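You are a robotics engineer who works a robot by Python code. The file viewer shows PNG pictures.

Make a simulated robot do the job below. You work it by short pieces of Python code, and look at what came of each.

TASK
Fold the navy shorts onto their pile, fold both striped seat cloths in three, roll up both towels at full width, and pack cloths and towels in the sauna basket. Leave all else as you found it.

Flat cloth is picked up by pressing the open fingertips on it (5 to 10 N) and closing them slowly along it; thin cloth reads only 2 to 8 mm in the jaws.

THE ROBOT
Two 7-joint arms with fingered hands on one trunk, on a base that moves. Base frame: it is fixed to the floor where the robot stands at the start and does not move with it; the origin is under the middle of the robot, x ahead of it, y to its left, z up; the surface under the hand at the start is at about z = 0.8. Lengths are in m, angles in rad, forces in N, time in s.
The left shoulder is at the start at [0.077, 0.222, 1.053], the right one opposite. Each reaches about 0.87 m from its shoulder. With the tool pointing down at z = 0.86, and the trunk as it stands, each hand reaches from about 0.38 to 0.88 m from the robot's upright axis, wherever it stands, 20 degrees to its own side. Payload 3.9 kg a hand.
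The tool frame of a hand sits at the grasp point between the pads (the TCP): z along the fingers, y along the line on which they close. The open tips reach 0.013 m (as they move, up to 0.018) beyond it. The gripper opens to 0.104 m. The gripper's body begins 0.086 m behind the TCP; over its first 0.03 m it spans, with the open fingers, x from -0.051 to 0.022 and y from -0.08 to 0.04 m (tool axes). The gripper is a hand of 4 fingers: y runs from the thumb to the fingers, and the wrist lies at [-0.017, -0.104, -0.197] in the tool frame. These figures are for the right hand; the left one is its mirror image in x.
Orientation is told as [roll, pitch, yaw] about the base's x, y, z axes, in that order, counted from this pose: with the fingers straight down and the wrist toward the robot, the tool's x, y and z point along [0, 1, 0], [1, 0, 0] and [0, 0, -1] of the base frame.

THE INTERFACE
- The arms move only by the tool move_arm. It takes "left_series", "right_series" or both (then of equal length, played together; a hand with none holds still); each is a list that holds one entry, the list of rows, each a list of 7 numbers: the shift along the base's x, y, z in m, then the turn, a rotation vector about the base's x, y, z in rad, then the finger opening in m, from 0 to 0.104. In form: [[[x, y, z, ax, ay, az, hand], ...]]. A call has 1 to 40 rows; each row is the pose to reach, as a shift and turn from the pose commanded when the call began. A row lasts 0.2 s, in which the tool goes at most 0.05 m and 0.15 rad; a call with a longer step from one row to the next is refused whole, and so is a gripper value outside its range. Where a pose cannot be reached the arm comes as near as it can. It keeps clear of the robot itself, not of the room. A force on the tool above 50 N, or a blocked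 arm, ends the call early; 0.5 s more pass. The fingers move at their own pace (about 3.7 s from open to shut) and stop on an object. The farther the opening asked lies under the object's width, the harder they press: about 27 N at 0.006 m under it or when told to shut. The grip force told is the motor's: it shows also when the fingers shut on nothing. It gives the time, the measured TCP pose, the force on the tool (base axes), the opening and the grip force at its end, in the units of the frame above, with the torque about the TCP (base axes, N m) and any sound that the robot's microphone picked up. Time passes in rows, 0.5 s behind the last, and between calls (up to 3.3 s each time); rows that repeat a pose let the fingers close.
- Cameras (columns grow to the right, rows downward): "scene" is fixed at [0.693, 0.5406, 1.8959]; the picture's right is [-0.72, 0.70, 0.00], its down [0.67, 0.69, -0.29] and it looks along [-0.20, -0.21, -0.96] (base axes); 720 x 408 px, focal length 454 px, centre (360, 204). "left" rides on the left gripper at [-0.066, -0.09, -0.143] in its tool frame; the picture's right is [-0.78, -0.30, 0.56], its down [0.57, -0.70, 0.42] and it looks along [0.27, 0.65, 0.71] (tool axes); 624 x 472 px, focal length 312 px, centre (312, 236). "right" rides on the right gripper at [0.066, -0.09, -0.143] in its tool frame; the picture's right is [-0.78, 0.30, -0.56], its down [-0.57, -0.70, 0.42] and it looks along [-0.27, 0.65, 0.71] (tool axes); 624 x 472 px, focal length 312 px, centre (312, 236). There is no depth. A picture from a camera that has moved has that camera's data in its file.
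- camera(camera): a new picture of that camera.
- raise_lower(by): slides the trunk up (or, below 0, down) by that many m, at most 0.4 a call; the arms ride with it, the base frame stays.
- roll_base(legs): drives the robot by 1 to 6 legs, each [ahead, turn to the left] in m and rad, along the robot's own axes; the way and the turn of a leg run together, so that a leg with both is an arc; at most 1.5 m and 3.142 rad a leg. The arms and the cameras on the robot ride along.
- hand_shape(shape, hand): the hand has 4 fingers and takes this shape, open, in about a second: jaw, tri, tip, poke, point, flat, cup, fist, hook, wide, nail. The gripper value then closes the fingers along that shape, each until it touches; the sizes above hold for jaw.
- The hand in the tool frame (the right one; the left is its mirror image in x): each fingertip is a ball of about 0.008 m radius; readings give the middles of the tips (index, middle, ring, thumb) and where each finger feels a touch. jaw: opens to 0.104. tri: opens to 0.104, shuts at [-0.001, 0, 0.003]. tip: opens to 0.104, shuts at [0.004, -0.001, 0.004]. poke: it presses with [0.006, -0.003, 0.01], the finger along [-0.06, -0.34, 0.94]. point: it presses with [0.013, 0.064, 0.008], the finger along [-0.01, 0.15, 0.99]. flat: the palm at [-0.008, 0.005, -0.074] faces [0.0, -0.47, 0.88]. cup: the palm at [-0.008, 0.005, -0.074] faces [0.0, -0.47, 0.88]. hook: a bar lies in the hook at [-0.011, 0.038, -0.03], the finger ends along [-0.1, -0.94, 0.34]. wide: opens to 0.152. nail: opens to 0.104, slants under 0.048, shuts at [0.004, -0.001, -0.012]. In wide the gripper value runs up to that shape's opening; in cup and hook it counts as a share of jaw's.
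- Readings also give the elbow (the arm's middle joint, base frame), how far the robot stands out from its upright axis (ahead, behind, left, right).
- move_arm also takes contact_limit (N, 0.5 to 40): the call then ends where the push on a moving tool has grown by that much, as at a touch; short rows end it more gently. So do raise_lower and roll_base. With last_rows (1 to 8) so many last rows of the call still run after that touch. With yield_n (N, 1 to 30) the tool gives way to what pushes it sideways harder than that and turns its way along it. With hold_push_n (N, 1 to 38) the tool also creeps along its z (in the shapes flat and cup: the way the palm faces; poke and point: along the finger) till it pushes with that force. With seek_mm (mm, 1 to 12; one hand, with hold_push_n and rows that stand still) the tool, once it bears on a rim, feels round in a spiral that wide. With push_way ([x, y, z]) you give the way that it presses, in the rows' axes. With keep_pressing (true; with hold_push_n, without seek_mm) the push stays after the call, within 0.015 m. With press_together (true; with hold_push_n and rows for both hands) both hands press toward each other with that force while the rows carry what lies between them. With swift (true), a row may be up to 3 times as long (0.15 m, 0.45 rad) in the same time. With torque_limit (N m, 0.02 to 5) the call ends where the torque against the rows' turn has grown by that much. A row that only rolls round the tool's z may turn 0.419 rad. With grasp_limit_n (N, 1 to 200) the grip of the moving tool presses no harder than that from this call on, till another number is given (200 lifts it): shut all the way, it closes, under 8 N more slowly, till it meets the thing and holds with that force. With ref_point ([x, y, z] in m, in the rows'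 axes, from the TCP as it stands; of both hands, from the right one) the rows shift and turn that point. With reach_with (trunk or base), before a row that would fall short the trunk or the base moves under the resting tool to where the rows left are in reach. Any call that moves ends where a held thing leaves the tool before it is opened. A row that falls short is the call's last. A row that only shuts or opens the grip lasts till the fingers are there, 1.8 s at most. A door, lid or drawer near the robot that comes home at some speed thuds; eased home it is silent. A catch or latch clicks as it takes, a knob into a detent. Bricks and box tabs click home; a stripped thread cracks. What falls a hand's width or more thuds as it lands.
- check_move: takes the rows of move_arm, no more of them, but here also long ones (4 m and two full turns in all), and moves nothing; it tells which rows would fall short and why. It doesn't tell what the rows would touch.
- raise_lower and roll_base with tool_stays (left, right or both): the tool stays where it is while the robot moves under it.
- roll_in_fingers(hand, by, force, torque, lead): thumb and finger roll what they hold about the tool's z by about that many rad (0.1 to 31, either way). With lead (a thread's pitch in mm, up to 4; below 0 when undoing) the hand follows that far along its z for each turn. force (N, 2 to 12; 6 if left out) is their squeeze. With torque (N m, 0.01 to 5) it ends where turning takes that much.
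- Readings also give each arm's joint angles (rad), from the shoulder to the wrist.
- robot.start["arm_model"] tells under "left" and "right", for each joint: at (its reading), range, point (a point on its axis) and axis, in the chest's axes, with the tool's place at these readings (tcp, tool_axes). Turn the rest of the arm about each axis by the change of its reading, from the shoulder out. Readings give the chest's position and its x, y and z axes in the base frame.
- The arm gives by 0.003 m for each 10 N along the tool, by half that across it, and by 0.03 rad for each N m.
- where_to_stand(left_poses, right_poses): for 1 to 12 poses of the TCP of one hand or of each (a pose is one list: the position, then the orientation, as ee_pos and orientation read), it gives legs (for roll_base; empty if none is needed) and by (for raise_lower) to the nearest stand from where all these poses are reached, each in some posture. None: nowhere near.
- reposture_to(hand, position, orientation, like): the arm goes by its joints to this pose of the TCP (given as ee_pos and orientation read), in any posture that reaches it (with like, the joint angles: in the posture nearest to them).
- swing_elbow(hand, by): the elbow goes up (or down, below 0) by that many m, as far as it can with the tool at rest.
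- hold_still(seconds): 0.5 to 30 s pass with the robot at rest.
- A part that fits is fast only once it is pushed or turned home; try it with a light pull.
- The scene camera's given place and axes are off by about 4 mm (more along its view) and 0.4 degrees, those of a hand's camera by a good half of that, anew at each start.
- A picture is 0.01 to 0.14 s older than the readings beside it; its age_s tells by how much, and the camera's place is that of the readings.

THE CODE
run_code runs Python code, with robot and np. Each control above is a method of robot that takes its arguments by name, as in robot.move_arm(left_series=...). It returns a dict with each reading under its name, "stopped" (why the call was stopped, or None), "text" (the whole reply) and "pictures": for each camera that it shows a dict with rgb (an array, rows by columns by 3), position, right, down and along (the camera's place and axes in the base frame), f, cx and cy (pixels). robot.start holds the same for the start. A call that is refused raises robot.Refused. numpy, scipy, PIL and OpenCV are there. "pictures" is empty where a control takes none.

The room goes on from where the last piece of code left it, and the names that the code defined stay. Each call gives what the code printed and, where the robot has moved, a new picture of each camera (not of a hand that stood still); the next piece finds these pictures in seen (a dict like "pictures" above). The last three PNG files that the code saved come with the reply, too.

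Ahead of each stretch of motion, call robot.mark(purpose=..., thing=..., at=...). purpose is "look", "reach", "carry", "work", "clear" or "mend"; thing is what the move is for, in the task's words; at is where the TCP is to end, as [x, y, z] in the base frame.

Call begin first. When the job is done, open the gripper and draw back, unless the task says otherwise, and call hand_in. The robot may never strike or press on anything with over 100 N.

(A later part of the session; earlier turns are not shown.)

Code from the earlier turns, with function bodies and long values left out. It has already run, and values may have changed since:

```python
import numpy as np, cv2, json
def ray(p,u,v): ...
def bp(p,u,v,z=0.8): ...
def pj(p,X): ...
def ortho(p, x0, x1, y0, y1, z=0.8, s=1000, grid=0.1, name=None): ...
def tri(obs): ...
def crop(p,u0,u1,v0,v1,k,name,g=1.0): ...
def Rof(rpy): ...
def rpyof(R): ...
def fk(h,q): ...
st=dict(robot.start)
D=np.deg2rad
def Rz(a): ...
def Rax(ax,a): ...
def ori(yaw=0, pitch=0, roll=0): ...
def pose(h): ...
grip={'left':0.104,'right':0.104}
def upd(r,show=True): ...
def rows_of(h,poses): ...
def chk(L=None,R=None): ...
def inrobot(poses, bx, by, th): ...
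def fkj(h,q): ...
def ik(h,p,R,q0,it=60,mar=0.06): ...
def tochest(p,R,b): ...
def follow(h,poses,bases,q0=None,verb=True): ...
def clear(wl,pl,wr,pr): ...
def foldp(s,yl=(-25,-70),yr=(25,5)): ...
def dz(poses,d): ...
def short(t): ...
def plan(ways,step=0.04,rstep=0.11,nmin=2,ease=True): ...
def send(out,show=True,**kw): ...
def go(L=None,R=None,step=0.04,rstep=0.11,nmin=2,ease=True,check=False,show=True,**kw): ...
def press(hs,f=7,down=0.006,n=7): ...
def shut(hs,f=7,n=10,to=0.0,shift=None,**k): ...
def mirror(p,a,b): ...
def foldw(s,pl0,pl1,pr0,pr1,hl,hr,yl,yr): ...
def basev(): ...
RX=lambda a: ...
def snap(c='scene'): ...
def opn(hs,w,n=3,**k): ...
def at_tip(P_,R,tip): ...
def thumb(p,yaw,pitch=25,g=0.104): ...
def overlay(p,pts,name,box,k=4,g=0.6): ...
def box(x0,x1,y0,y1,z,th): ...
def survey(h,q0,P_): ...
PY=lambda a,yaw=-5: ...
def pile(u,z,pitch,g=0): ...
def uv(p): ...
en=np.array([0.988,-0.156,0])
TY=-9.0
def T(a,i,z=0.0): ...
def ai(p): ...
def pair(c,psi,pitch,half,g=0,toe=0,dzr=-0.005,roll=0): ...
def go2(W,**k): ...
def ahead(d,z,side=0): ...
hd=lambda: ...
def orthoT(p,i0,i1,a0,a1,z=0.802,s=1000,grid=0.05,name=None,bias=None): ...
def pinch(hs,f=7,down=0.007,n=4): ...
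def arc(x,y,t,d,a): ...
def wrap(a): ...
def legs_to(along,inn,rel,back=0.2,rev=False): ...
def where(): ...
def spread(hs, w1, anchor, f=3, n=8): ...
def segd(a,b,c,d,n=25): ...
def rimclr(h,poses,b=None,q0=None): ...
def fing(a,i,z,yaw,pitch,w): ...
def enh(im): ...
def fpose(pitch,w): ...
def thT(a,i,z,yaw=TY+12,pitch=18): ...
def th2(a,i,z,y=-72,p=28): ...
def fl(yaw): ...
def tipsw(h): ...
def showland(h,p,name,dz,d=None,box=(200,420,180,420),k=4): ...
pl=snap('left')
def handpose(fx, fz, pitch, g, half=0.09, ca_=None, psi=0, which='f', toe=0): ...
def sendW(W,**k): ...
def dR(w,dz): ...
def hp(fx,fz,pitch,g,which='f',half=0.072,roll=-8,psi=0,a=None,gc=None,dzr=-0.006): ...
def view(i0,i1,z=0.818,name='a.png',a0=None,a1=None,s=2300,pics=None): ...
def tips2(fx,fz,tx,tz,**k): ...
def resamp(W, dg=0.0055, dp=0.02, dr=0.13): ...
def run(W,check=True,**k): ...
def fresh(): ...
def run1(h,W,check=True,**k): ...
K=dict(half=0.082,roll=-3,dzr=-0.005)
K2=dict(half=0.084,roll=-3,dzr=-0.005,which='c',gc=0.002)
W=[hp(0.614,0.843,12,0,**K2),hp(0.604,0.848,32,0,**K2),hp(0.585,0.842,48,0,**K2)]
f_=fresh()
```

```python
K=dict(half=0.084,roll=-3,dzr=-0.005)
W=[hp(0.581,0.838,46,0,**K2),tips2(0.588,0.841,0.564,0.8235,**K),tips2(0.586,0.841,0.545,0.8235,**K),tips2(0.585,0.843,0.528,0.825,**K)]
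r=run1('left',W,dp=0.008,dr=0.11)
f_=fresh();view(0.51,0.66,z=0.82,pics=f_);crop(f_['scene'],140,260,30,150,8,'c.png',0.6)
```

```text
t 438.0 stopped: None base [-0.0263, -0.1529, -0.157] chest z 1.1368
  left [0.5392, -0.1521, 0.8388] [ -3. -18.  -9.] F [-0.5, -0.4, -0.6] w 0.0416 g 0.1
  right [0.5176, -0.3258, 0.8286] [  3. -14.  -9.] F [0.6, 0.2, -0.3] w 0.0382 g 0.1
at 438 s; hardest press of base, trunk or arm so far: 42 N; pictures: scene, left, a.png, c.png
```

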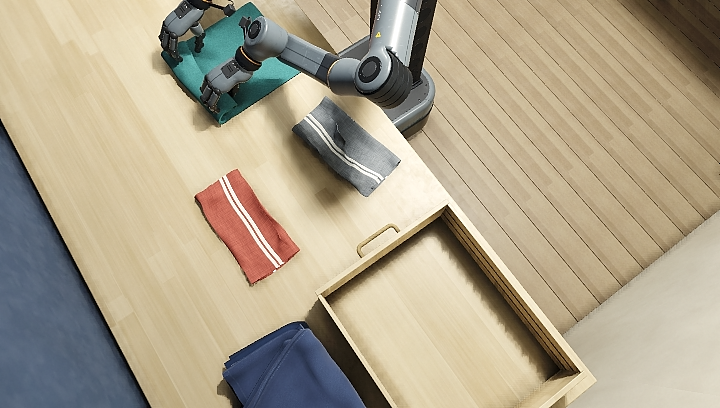

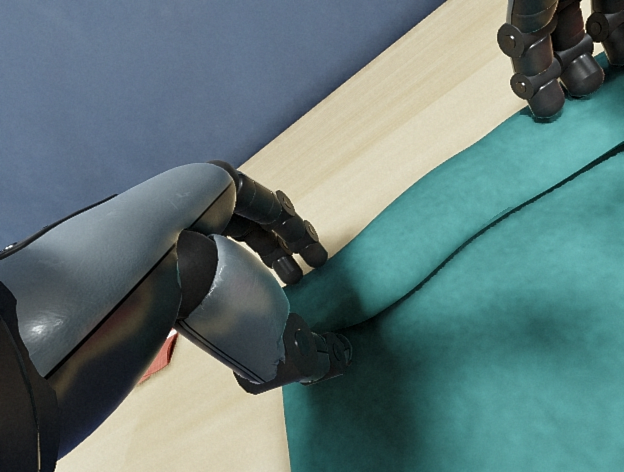

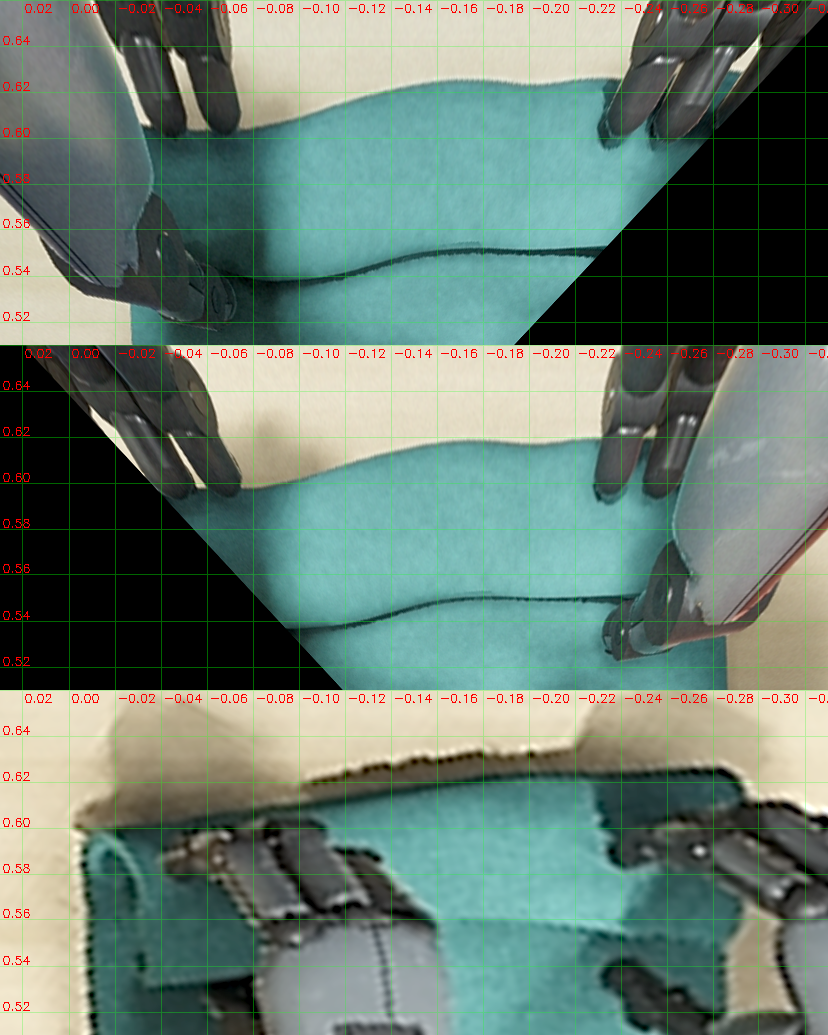

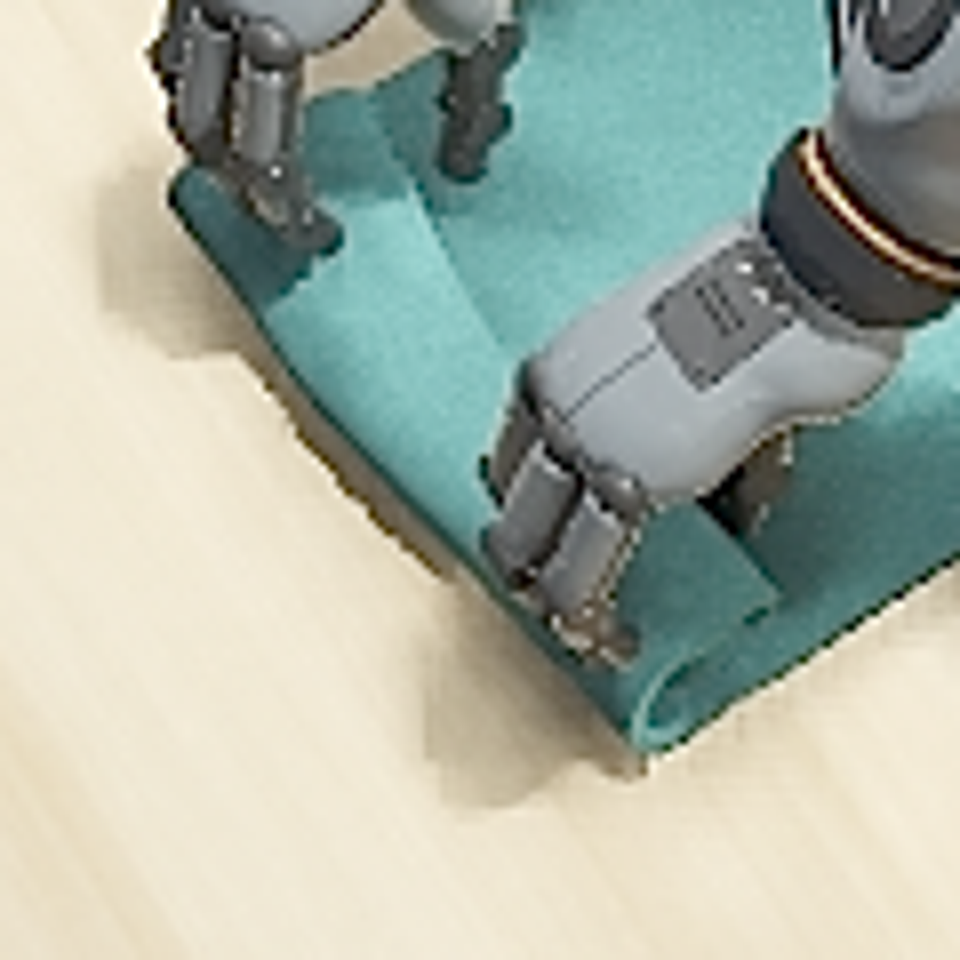

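```python
CA=-0.15;K=dict(half=0.076,roll=-7,dzr=-0.005,psi=5)
W=[tips2(0.597,0.857,0.528,0.842,**K),tips2(0.626,0.848,0.527,0.838,**K),tips2(0.628,0.817,0.527,0.8235,**K),
   tips2(0.622,0.817,0.555,0.8235,**K),tips2(0.620,0.8175,0.582,0.8235,**K)]
W+=[tuple((a[0],a[1],0.016) for a in W[-1])]*2
robot.mark(purpose='work',thing='teal towel',at=W[-1][0][0].tolist())
r=run(W,grasp_limit_n=10)
print(st['left_fingertips'],st['right_fingertips'])
```

```text
t 443.3 stopped: None base [-0.0263, -0.1529, -0.157] chest z 1.1363
  left [0.5764, -0.1679, 0.8243] [-7.  9. -4.] F [-0.1, -0.6, 1.4] w 0.016 g 5.7
  right [0.5658, -0.3189, 0.8202] [ 7.  9. -4.] F [0.5, 1.1, 1.7] w 0.0185 g 9.6
[[-0.0079, 0.0144, 0.0032], [0.0106, 0.0153, 0.0038], [0.0299, 0.0108, 0.0007], [-0.0009, -0.011, 0.0014]] [[0.0081, 0.0144, 0.0032], [-0.0111, 0.0156, 0.0026], [-0.0304, 0.0114, 0.0011], [0.0012, -0.0163, 0.0021]]
at 443 s; hardest press of base, trunk or arm so far: 42 N; pictures: scene, right, left
```

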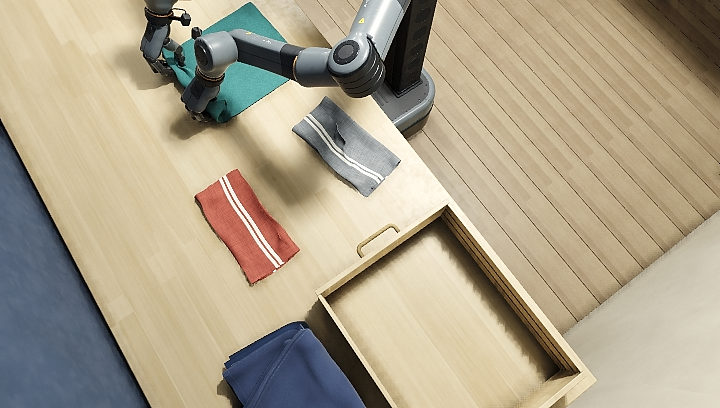

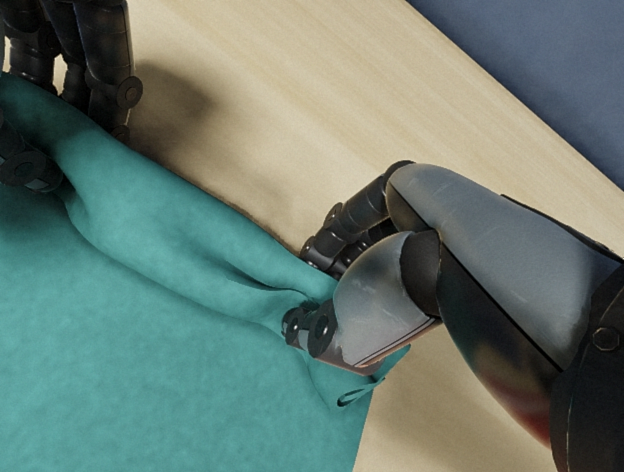

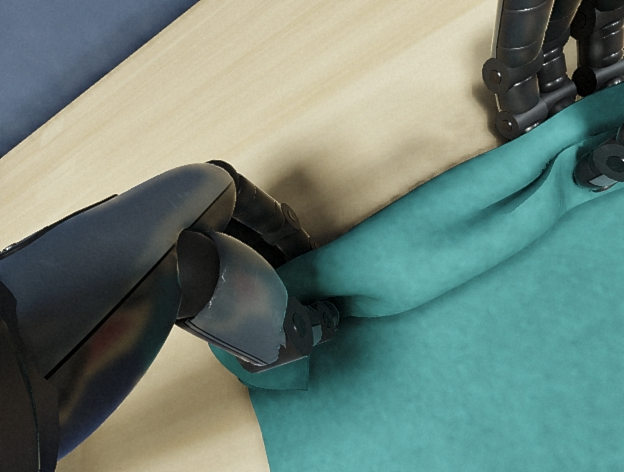

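```python
K2=dict(half=0.079,roll=-7,dzr=-0.005,psi=5,which='c',gc=0.009)
W=[hp(0.604,0.834,10,0,**K2),hp(0.604,0.840,30,0,**K2),hp(0.597,0.839,49,0,**K2)]
r=run(W,dp=0.01,dr=0.11)
print(st['left_fingertips'],st['right_fingertips'])
f_=fresh();orthoT(f_['scene'],0.28,0.70,-0.33,0.03,z=0.815,s=2000,grid=0.02,name='c.png');
```

```text
t 445.9 stopped: None base [-0.0263, -0.1529, -0.157] chest z 1.1367
  left [0.5709, -0.1635, 0.8388] [ -7. -49.  -4.] F [-0.3, -4.8, -1.9] w 0.0107 g 8.1
  right [0.5605, -0.3188, 0.8335] [  7. -49.  -4.] F [0.8, 3.6, -0.2] w 0.017 g 9.9
[[-0.0076, 0.0144, 0.005], [0.0101, 0.0137, 0.0038], [0.0306, 0.0078, 0.0021], [-0.0009, -0.0088, 0.0013]] [[0.0081, 0.0144, 0.0032], [-0.0114, 0.014, 0.0029], [-0.0303, 0.0101, 0.0006], [0.0012, -0.0127, 0.0005]]
at 446 s; hardest press of base, trunk or arm so far: 42 N; pictures: scene, right, left, c.png
```

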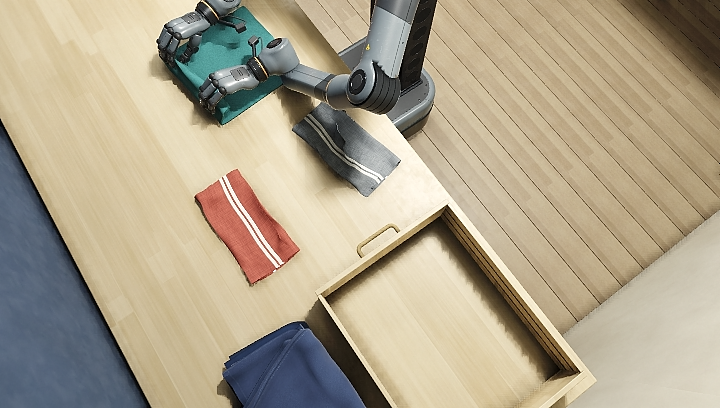

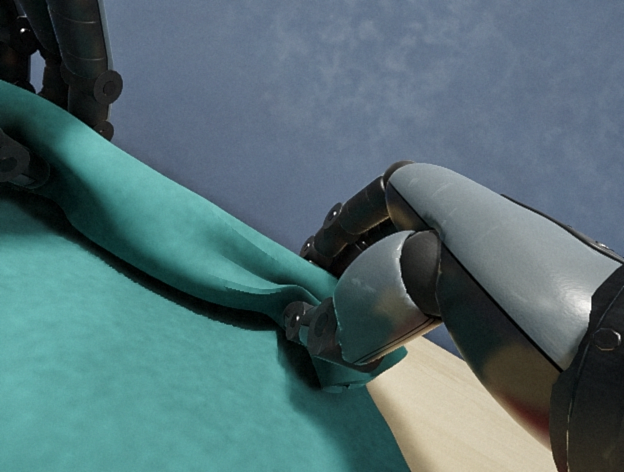

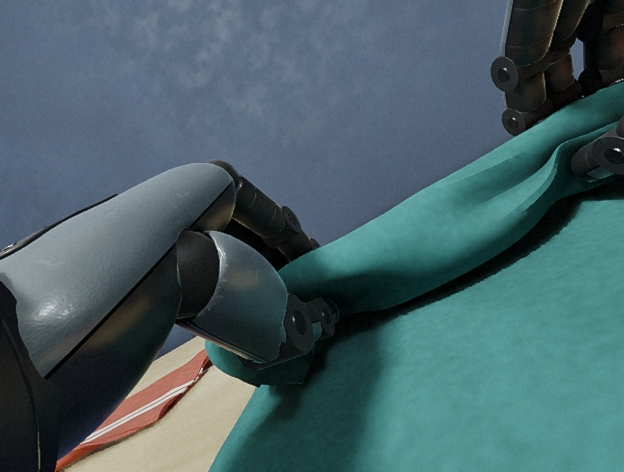

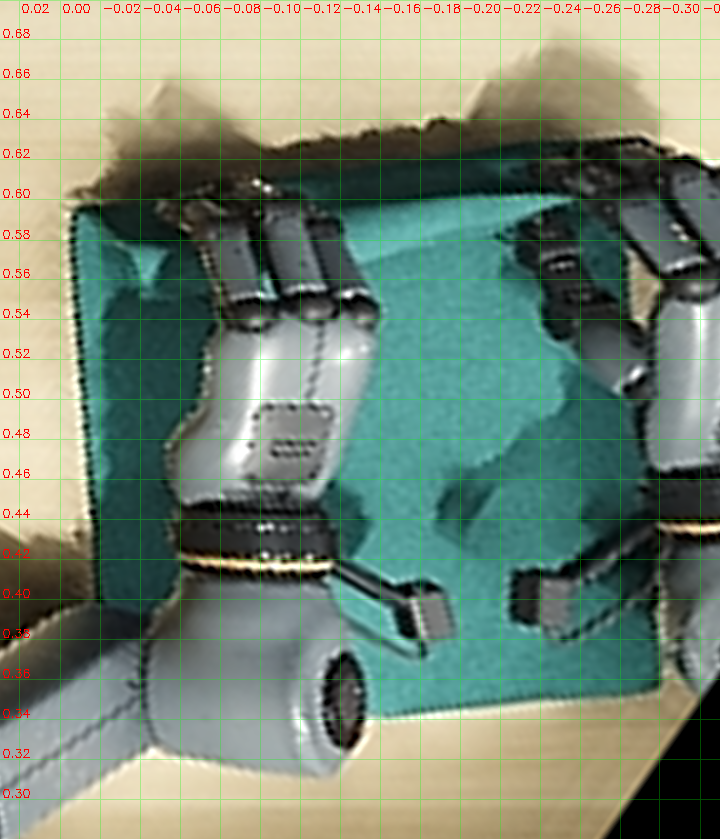

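```python
K=dict(half=0.077,roll=-7,dzr=-0.005,psi=5);K2['half']=0.077
W=[hp(0.588,0.836,50,0,**K2),tips2(0.591,0.847,0.566,0.8225,**K),tips2(0.582,0.846,0.547,0.8225,**K),tips2(0.576,0.843,0.527,0.8235,**K),tips2(0.574,0.842,0.515,0.825,**K)]
r=run(W,dp=0.008,dr=0.11)
f_=fresh();view(0.49,0.64,z=0.82,pics=f_);crop(f_['scene'],140,260,30,150,8,'c.png',0.6)
```

```text
t 448.0 stopped: None base [-0.0263, -0.1529, -0.157] chest z 1.1375
  left [0.5198, -0.1576, 0.8375] [ -6. -16.  -4.] F [-0.2, -0.8, -0.5] w 0.042 g 0.0
  right [0.5088, -0.314, 0.8322] [  7. -16.  -4.] F [0.6, 0.2, 0.1] w 0.0424 g 0.0
at 448 s; hardest press of base, trunk or arm so far: 42 N; pictures: scene, right, left, a.png, c.png
```

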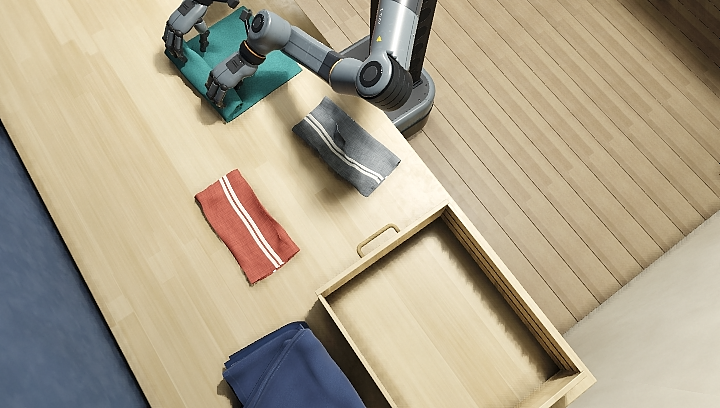

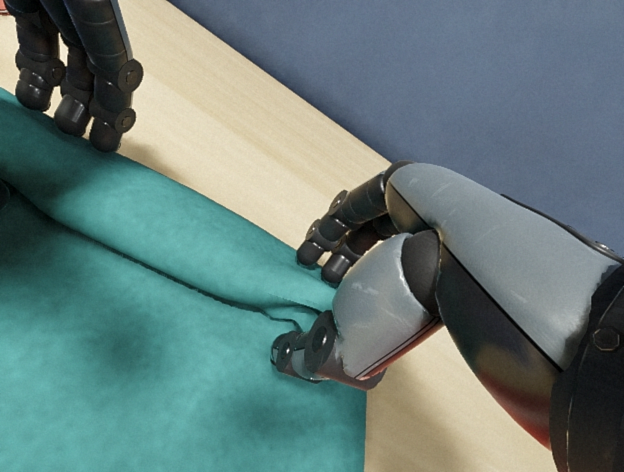

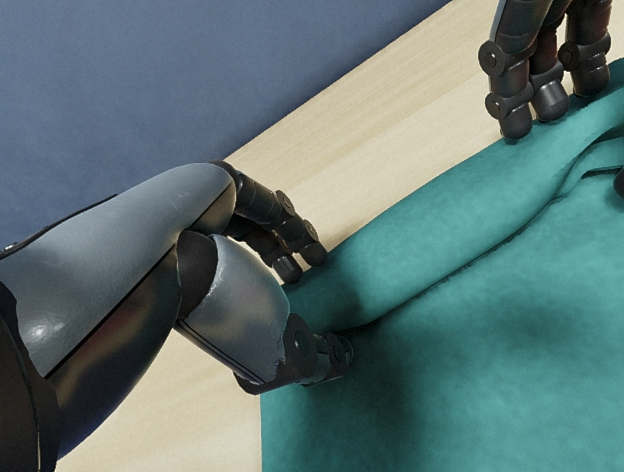

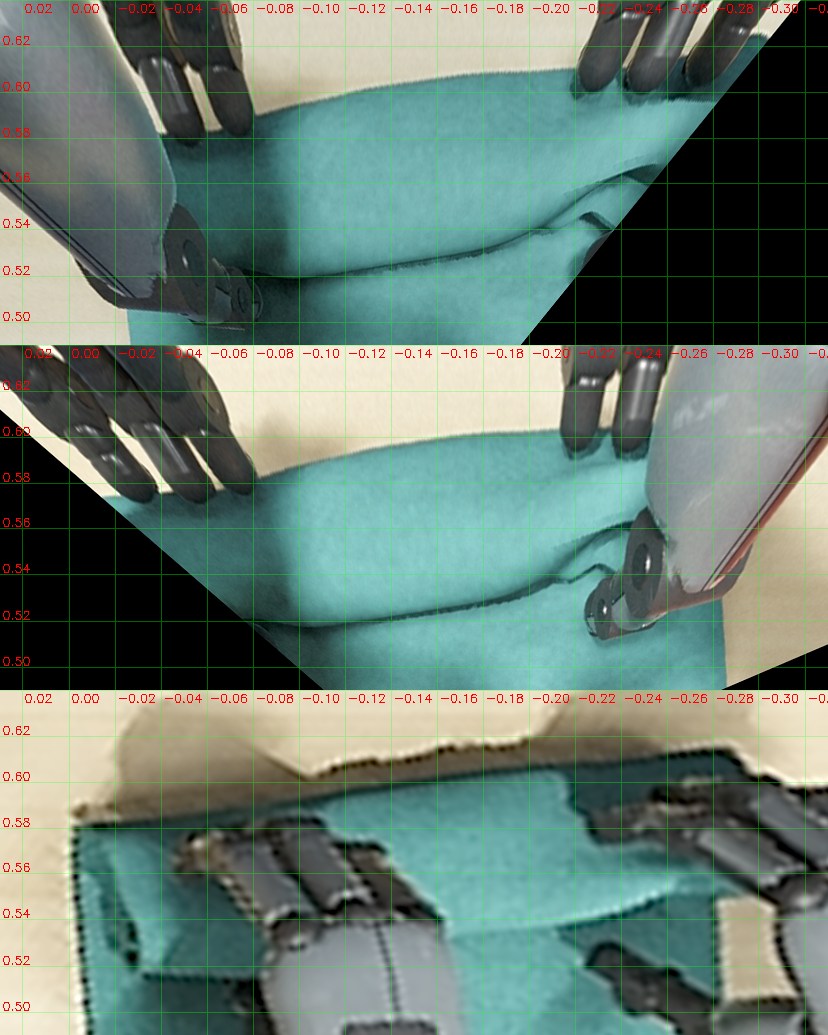

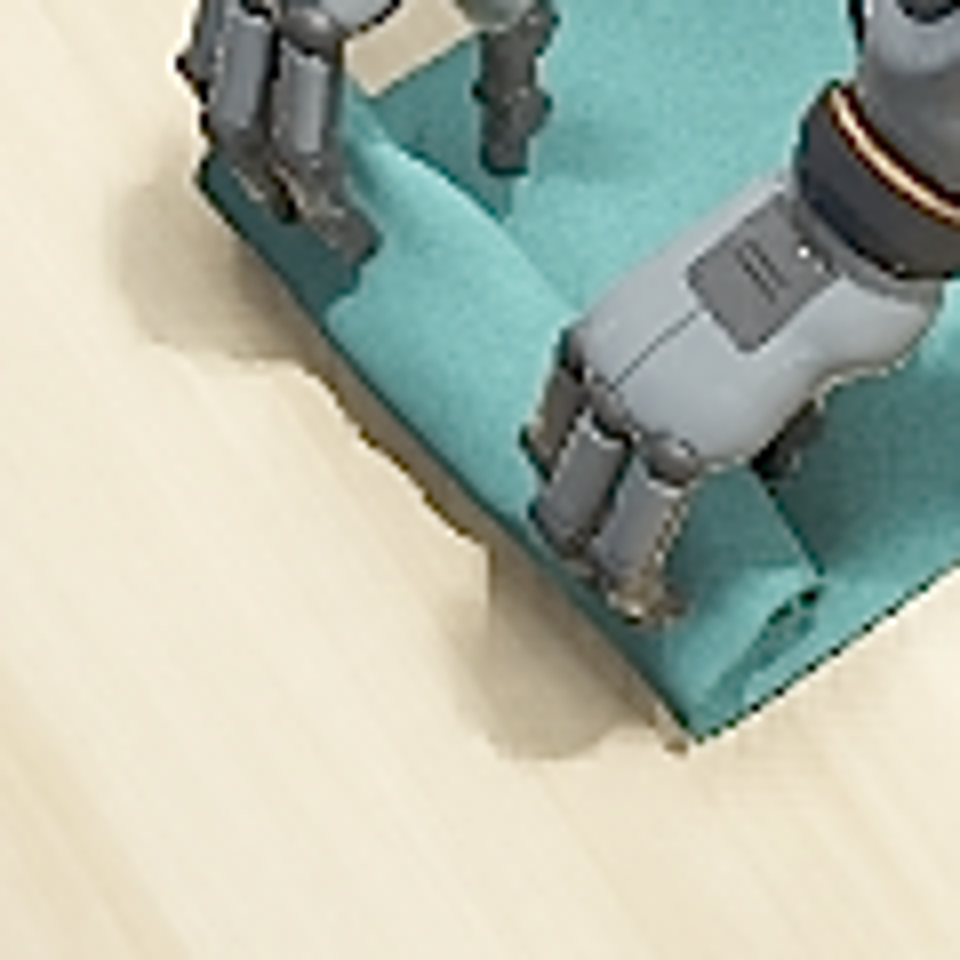

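```python
def gap(h):
    t=np.array(st[h+'_fingertips']);return float((t[0,1]+t[1,1])/2-t[3,1]-0.017)
def tuck(xf,xn,psi,ge=0.02,half=0.076,zt=0.8235,ztop=0.857,lim=9,dzr=-0.005,mark=None):
    K=dict(half=half,roll=-7,dzr=dzr,psi=psi)
    cf=np.mean([ai(tipsw(h)[1])[1] for h in('left','right')])
    xt=max(xn-0.016,xf+0.016-0.118)
    W=[tips2(cf+0.006,ztop,min(xt,cf-0.055),0.840,**K),tips2(xf+0.015,ztop-0.010,xt,0.838,**K),tips2(xf+0.016,0.817,xt,zt,**K),
       tips2(xf+0.006,0.817,xt+0.028,zt,**K),tips2(xf+0.003,0.8175,xf+0.003-ge-0.017,zt,**K)]
    W+=[tuple((a[0],a[1],ge-0.007) for a in W[-1])]*2
    robot.mark(purpose='work',thing=mark or THING,at=W[-1][0][0].tolist())
    r=run(W,grasp_limit_n=lim)
    print('gaps',round(gap('left'),4),round(gap('right'),4));return r
def turn(psi,half=0.076,adv=0.016,rake=0.016,dR_=0.0,pmax=49,zr=0.0,dzr=-0.005,only=None):
    g=max(gap('left'),gap('right'),0.01);d=g+0.017
    c=np.mean([ai(pose(h)[0])[1] for h in('left','right')])
    K2=dict(half=half+0.0015,roll=-7,dzr=dzr,psi=psi,which='c',gc=max(0.004,min(gap('left'),gap('right'))-0.008));K=dict(half=half+0.001,roll=-7,dzr=dzr,psi=psi)
    zc=lambda p:0.8235+d/2*np.sin(D(p))+0.003*np.cos(D(p))
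    W=[hp(c+0.003,zc(10)+0.005,10,0,**K2),hp(c+0.003,zc(30)+0.005,30,0,**K2),hp(c-adv*0.3,zc(pmax)+0.003,pmax,0,**K2),hp(c-adv,zc(pmax),pmax+1,0,**K2)]
    fx=c-adv+d/2*np.cos(D(pmax))+0.003;fz=0.8225+d*np.sin(D(pmax))
    tx=c-adv-d/2*np.cos(D(pmax))
    W2=[tips2(fx-0.35*rake-0.004,fz+zr+0.001,tx-0.014,0.8225,**K),tips2(fx-0.75*rake-0.006,fz+zr,tx-0.034,0.8225,**K),tips2(fx-rake-0.008,fz+zr-0.003,tx-0.054,0.8235,**K),tips2(fx-rake-0.010,fz+zr-0.003,tx-0.068,0.825,**K)]
    def sh(w,k):return (w[0],(w[1][0]-en*dR_*k,w[1][1],w[1][2]))
    W=[sh(w,k) for w,k in zip(W+W2,[0,0,.3,.7,1,1,1,1])]
    if only:W=W[:4]
    robot.mark(purpose='work',thing=THING,at=W[-1][0][0].tolist())
    return run(W,dp=0.009,dr=0.115)
THING='teal towel';CA=-0.148
r=tuck(0.598,0.533,8,ge=0.022)
```

```text
t 452.8 stopped: None base [-0.0263, -0.1529, -0.157] chest z 1.137
  left [0.5543, -0.1652, 0.8261] [-7.  9. -1.] F [0.6, 0.1, 3.3] w 0.0164 g 8.5
  right [0.5507, -0.3161, 0.8201] [ 7.  8. -1.] F [1.3, 1.1, 1.4] w 0.0158 g 7.4
gaps 0.011 0.0119
at 453 s; hardest press of base, trunk or arm so far: 42 N; pictures: scene, right, left
```

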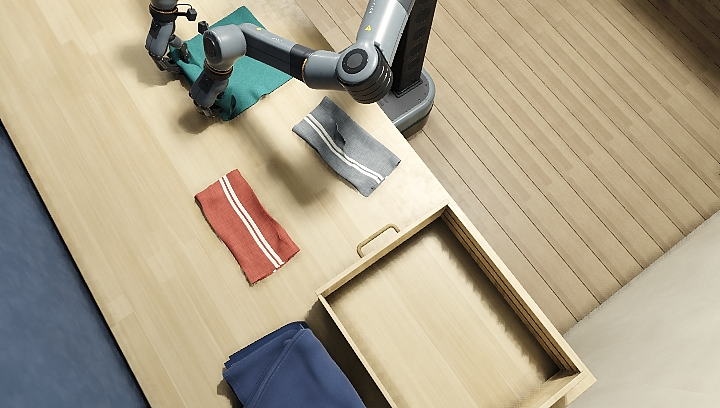

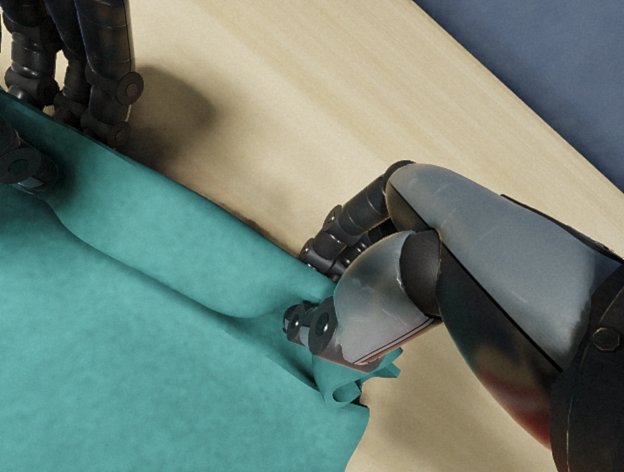

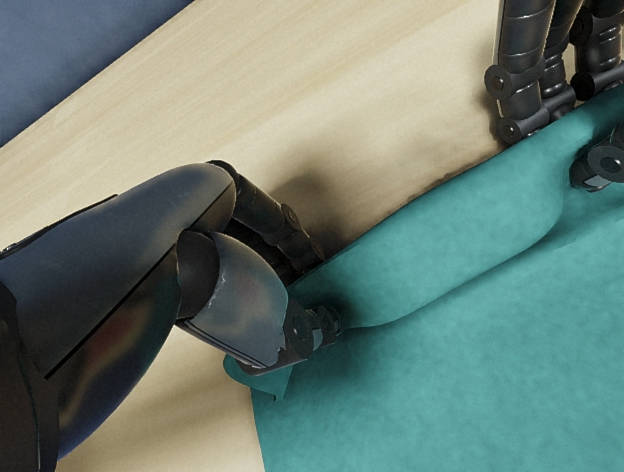

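```python
r=turn(6,dR_=0.003,zr=0.004)
def look(i0,i1,z=0.823):
    f_=fresh();view(i0,i1,z=z,pics=f_)
    orthoT(f_['scene'],0.26,0.70,CA-0.2,CA+0.2,z=0.805,s=2000,grid=0.02,name='b.png');return f_
f_=look(0.47,0.62);crop(f_['scene'],150,270,25,145,8,'c.png',0.6)
```

```text
t 457.8 stopped: None base [-0.0263, -0.1529, -0.157] chest z 1.1367
  left [0.4944, -0.1531, 0.8375] [ -7. -18.  -3.] F [-0.3, -0.8, -0.6] w 0.0481 g 0.1
  right [0.4838, -0.3071, 0.8337] [  7. -17.  -3.] F [0.6, 0.4, -0.5] w 0.0468 g 0.0
at 458 s; hardest press of base, trunk or arm so far: 42 N; pictures: scene, right, left, a.png, b.png, c.png
```

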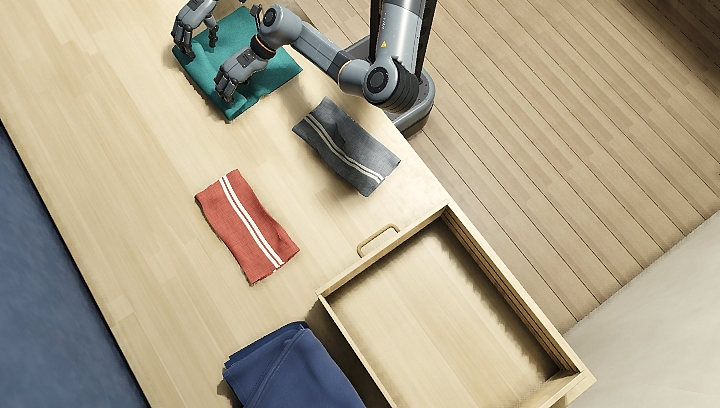

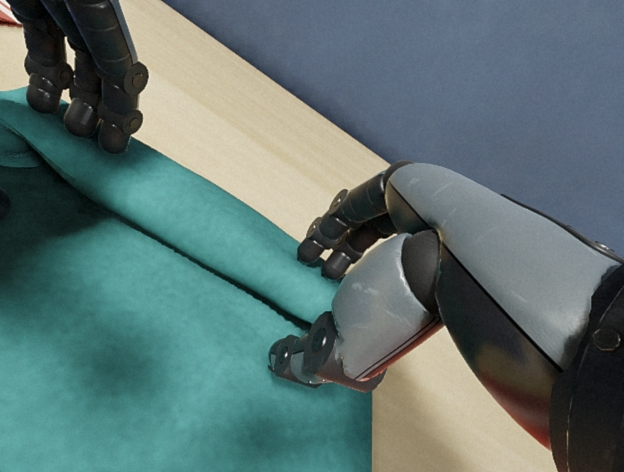

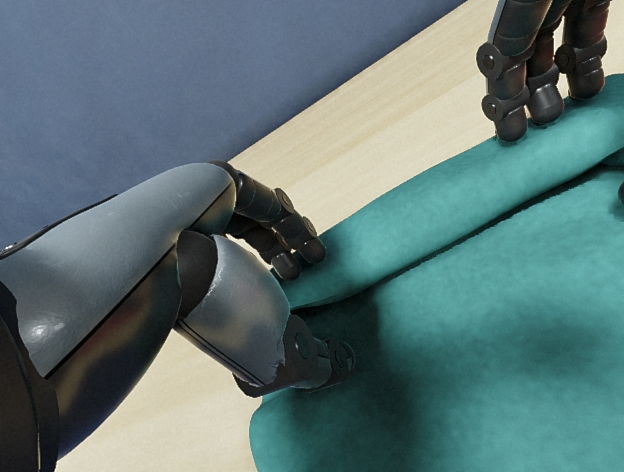

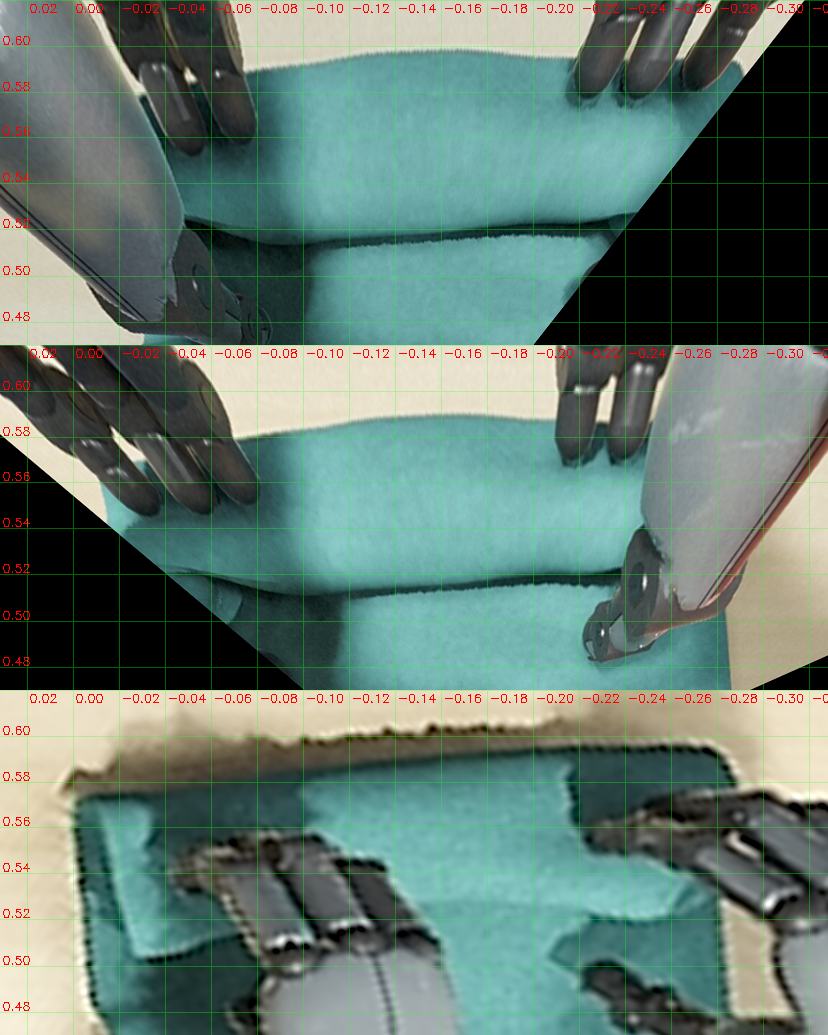

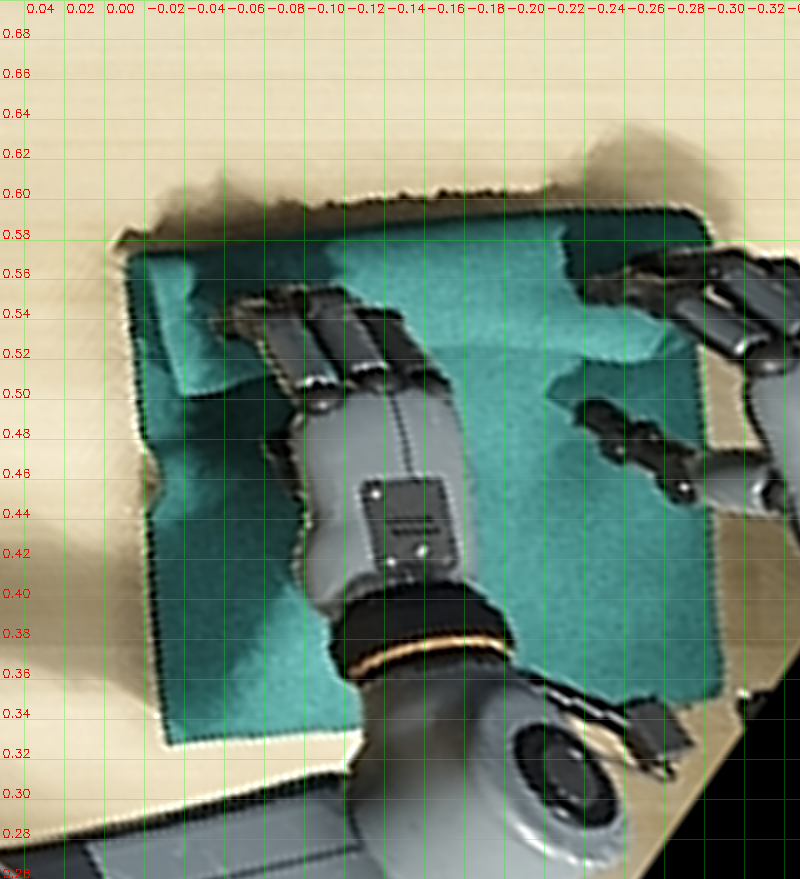

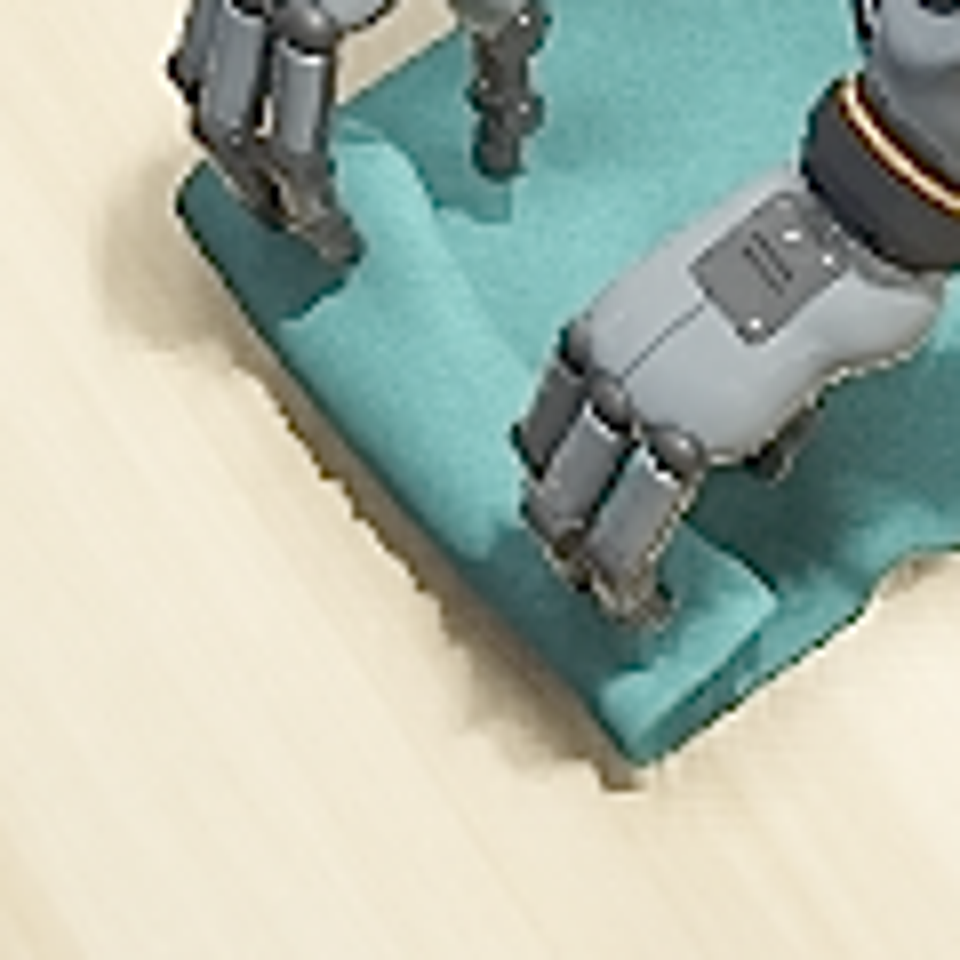

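```python
def toolray(u,v):
    rt=np.array([-0.78,-0.30,0.56]);dn=np.array([0.57,-0.70,0.42]);al=np.array([0.27,0.65,0.71])
    return al+rt*(u-312)/312+dn*(v-236)/312
o=np.array([-0.066,-0.09,-0.143])
for nm,(u,v),xs in [('heel1',(62,452),(-0.01,0.0,0.01)),('heel2',(110,410),(-0.01,0,0.01)),('heel3',(160,345),(-0.01,0,0.01)),('ball',(207,311),(-0.03,-0.02,-0.01)),('ball2',(226,288),(-0.03,-0.02,-0.01)),('th1',(262,243),(-0.04,-0.03,-0.02)),('th2',(283,217),(-0.045,-0.04,-0.03)),('tip',(308,155),(-0.047,-0.043,-0.04))]:
    d=toolray(u,v);out=[]
    for x in xs:
        P_=o+d*(x-o[0])/d[0];out.append((P_[1:].round(3).tolist(),round(P_[1]*np.sin(D(24))-P_[2]*np.cos(D(24)),3)))
    print(nm,out)
crop(pl,0,340,100,472,3,'a.png',0.5)
```

```text
heel1 [([-0.072, -0.119], np.float64(0.079)), ([-0.069, -0.115], np.float64(0.077)), ([-0.066, -0.11], np.float64(0.074))]
heel2 [([-0.067, -0.113], np.float64(0.076)), ([-0.063, -0.108], np.float64(0.073)), ([-0.058, -0.103], np.float64(0.07))]
heel3 [([-0.054, -0.104], np.float64(0.074)), ([-0.047, -0.098], np.float64(0.07)), ([-0.041, -0.091], np.float64(0.066))]
ball [([-0.059, -0.11], np.float64(0.076)), ([-0.05, -0.1], np.float64(0.071)), ([-0.041, -0.091], np.float64(0.066))]
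ball2 [([-0.052, -0.104], np.float64(0.074)), ([-0.041, -0.093], np.float64(0.069)), ([-0.031, -0.083], np.float64(0.063))]
th1 [([-0.046, -0.103], np.float64(0.075)), ([-0.03, -0.087], np.float64(0.068)), ([-0.013, -0.072], np.float64(0.06))]
th2 [([-0.041, -0.1], np.float64(0.075)), ([-0.029, -0.09], np.float64(0.07)), ([-0.006, -0.069], np.float64(0.061))]
tip [([0.03, -0.058], np.float64(0.065)), ([0.056, -0.04], np.float64(0.059)), ([0.075, -0.026], np.float64(0.054))]
at 458 s; hardest press of base, trunk or arm so far: 42 N; pictures: a.png
```

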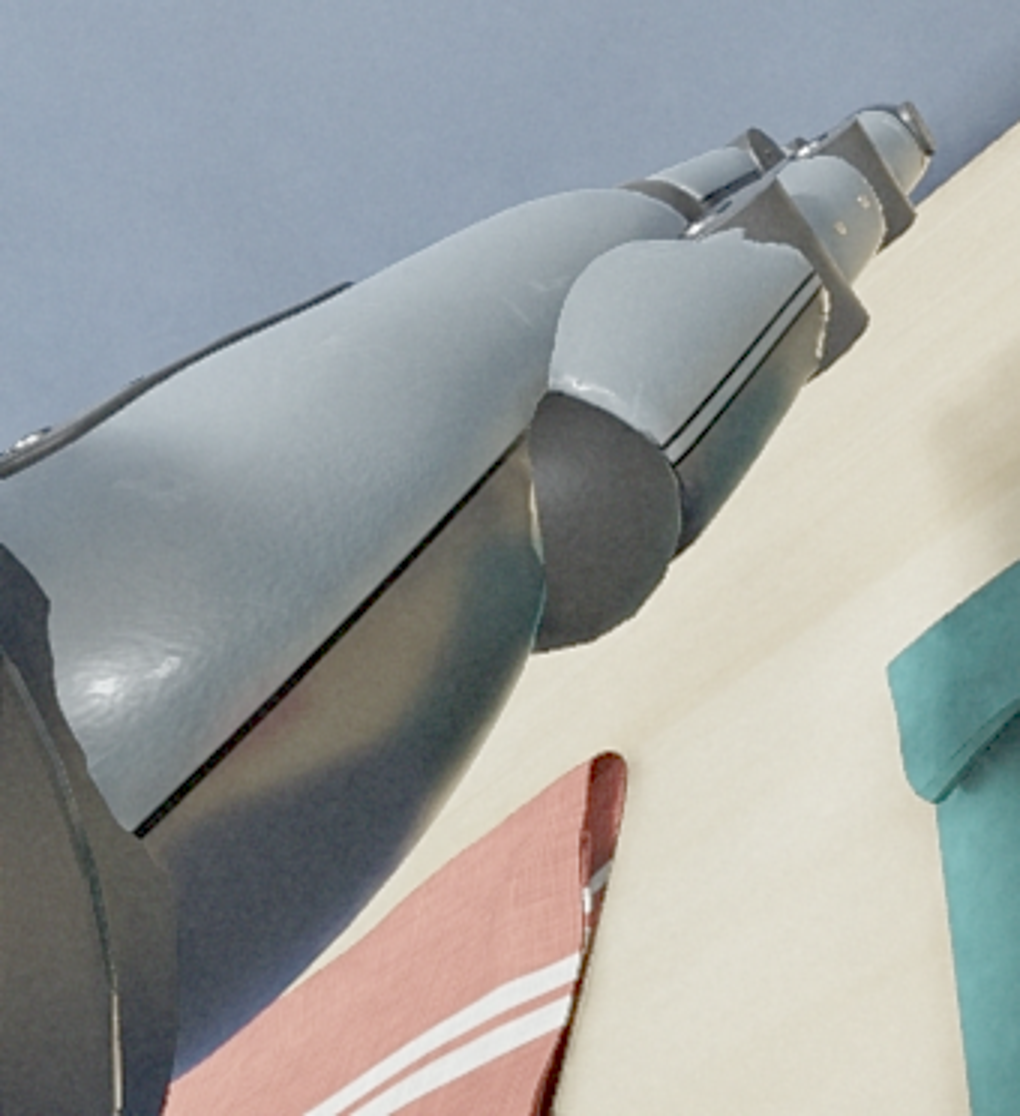

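```python
def flatpose(x,hc,psi,off_,a=None,half=0.08,toe=5,th=28,dzr=-0.005):
    # palm underside hc above the table; TCP at in=x
    f,l=fl(psi);a=(CA if a is None else a)
    zp=0.005*np.sin(D(th))+0.074*np.cos(D(th))
    c=T(a+off_*f[0],x+off_*f[1],0.8065+hc-zp);s=np.array([-np.sin(D(TY+psi)),np.cos(D(TY+psi)),0])
    return ((c+s*half,ori(TY+psi-toe,th),0.104),(c-s*half+[0,0,dzr],ori(TY+psi+toe,th),0.104))
robot.mark(purpose='work',thing=THING,at=T(-0.07,0.58,0.87).tolist())
w=flatpose(0.57,0.135,5,0);w=tuple((a[0],a[1],0.06) for a in w)
r=run([hp(0.527,0.868,18,0.05,which='c',psi=6,half=0.078,roll=-5),w],dp=0.02)
for h in('left','right'):
    r=upd(robot.hand_shape(shape='flat',hand=h),False);grip[h]=0.104
f_=look(0.47,0.62,z=0.818);crop(f_['left'],180,624,100,472,2,'c.png',0.6)
```

```text
t 459.1 stopped: None base [-0.0263, -0.1529, -0.157] chest z 1.1362
  left [0.5461, -0.1549, 0.8737] [  0. -28.  -9.] F [-0.5, -0.9, -1.0] w 0.0586 g 0.0
  right [0.5353, -0.3148, 0.8687] [ -1. -28.   1.] F [0.4, 0.5, -0.6] w 0.0615 g 0.0
at 461 s; hardest press of base, trunk or arm so far: 42 N; pictures: scene, right, left, a.png, b.png, c.png
```

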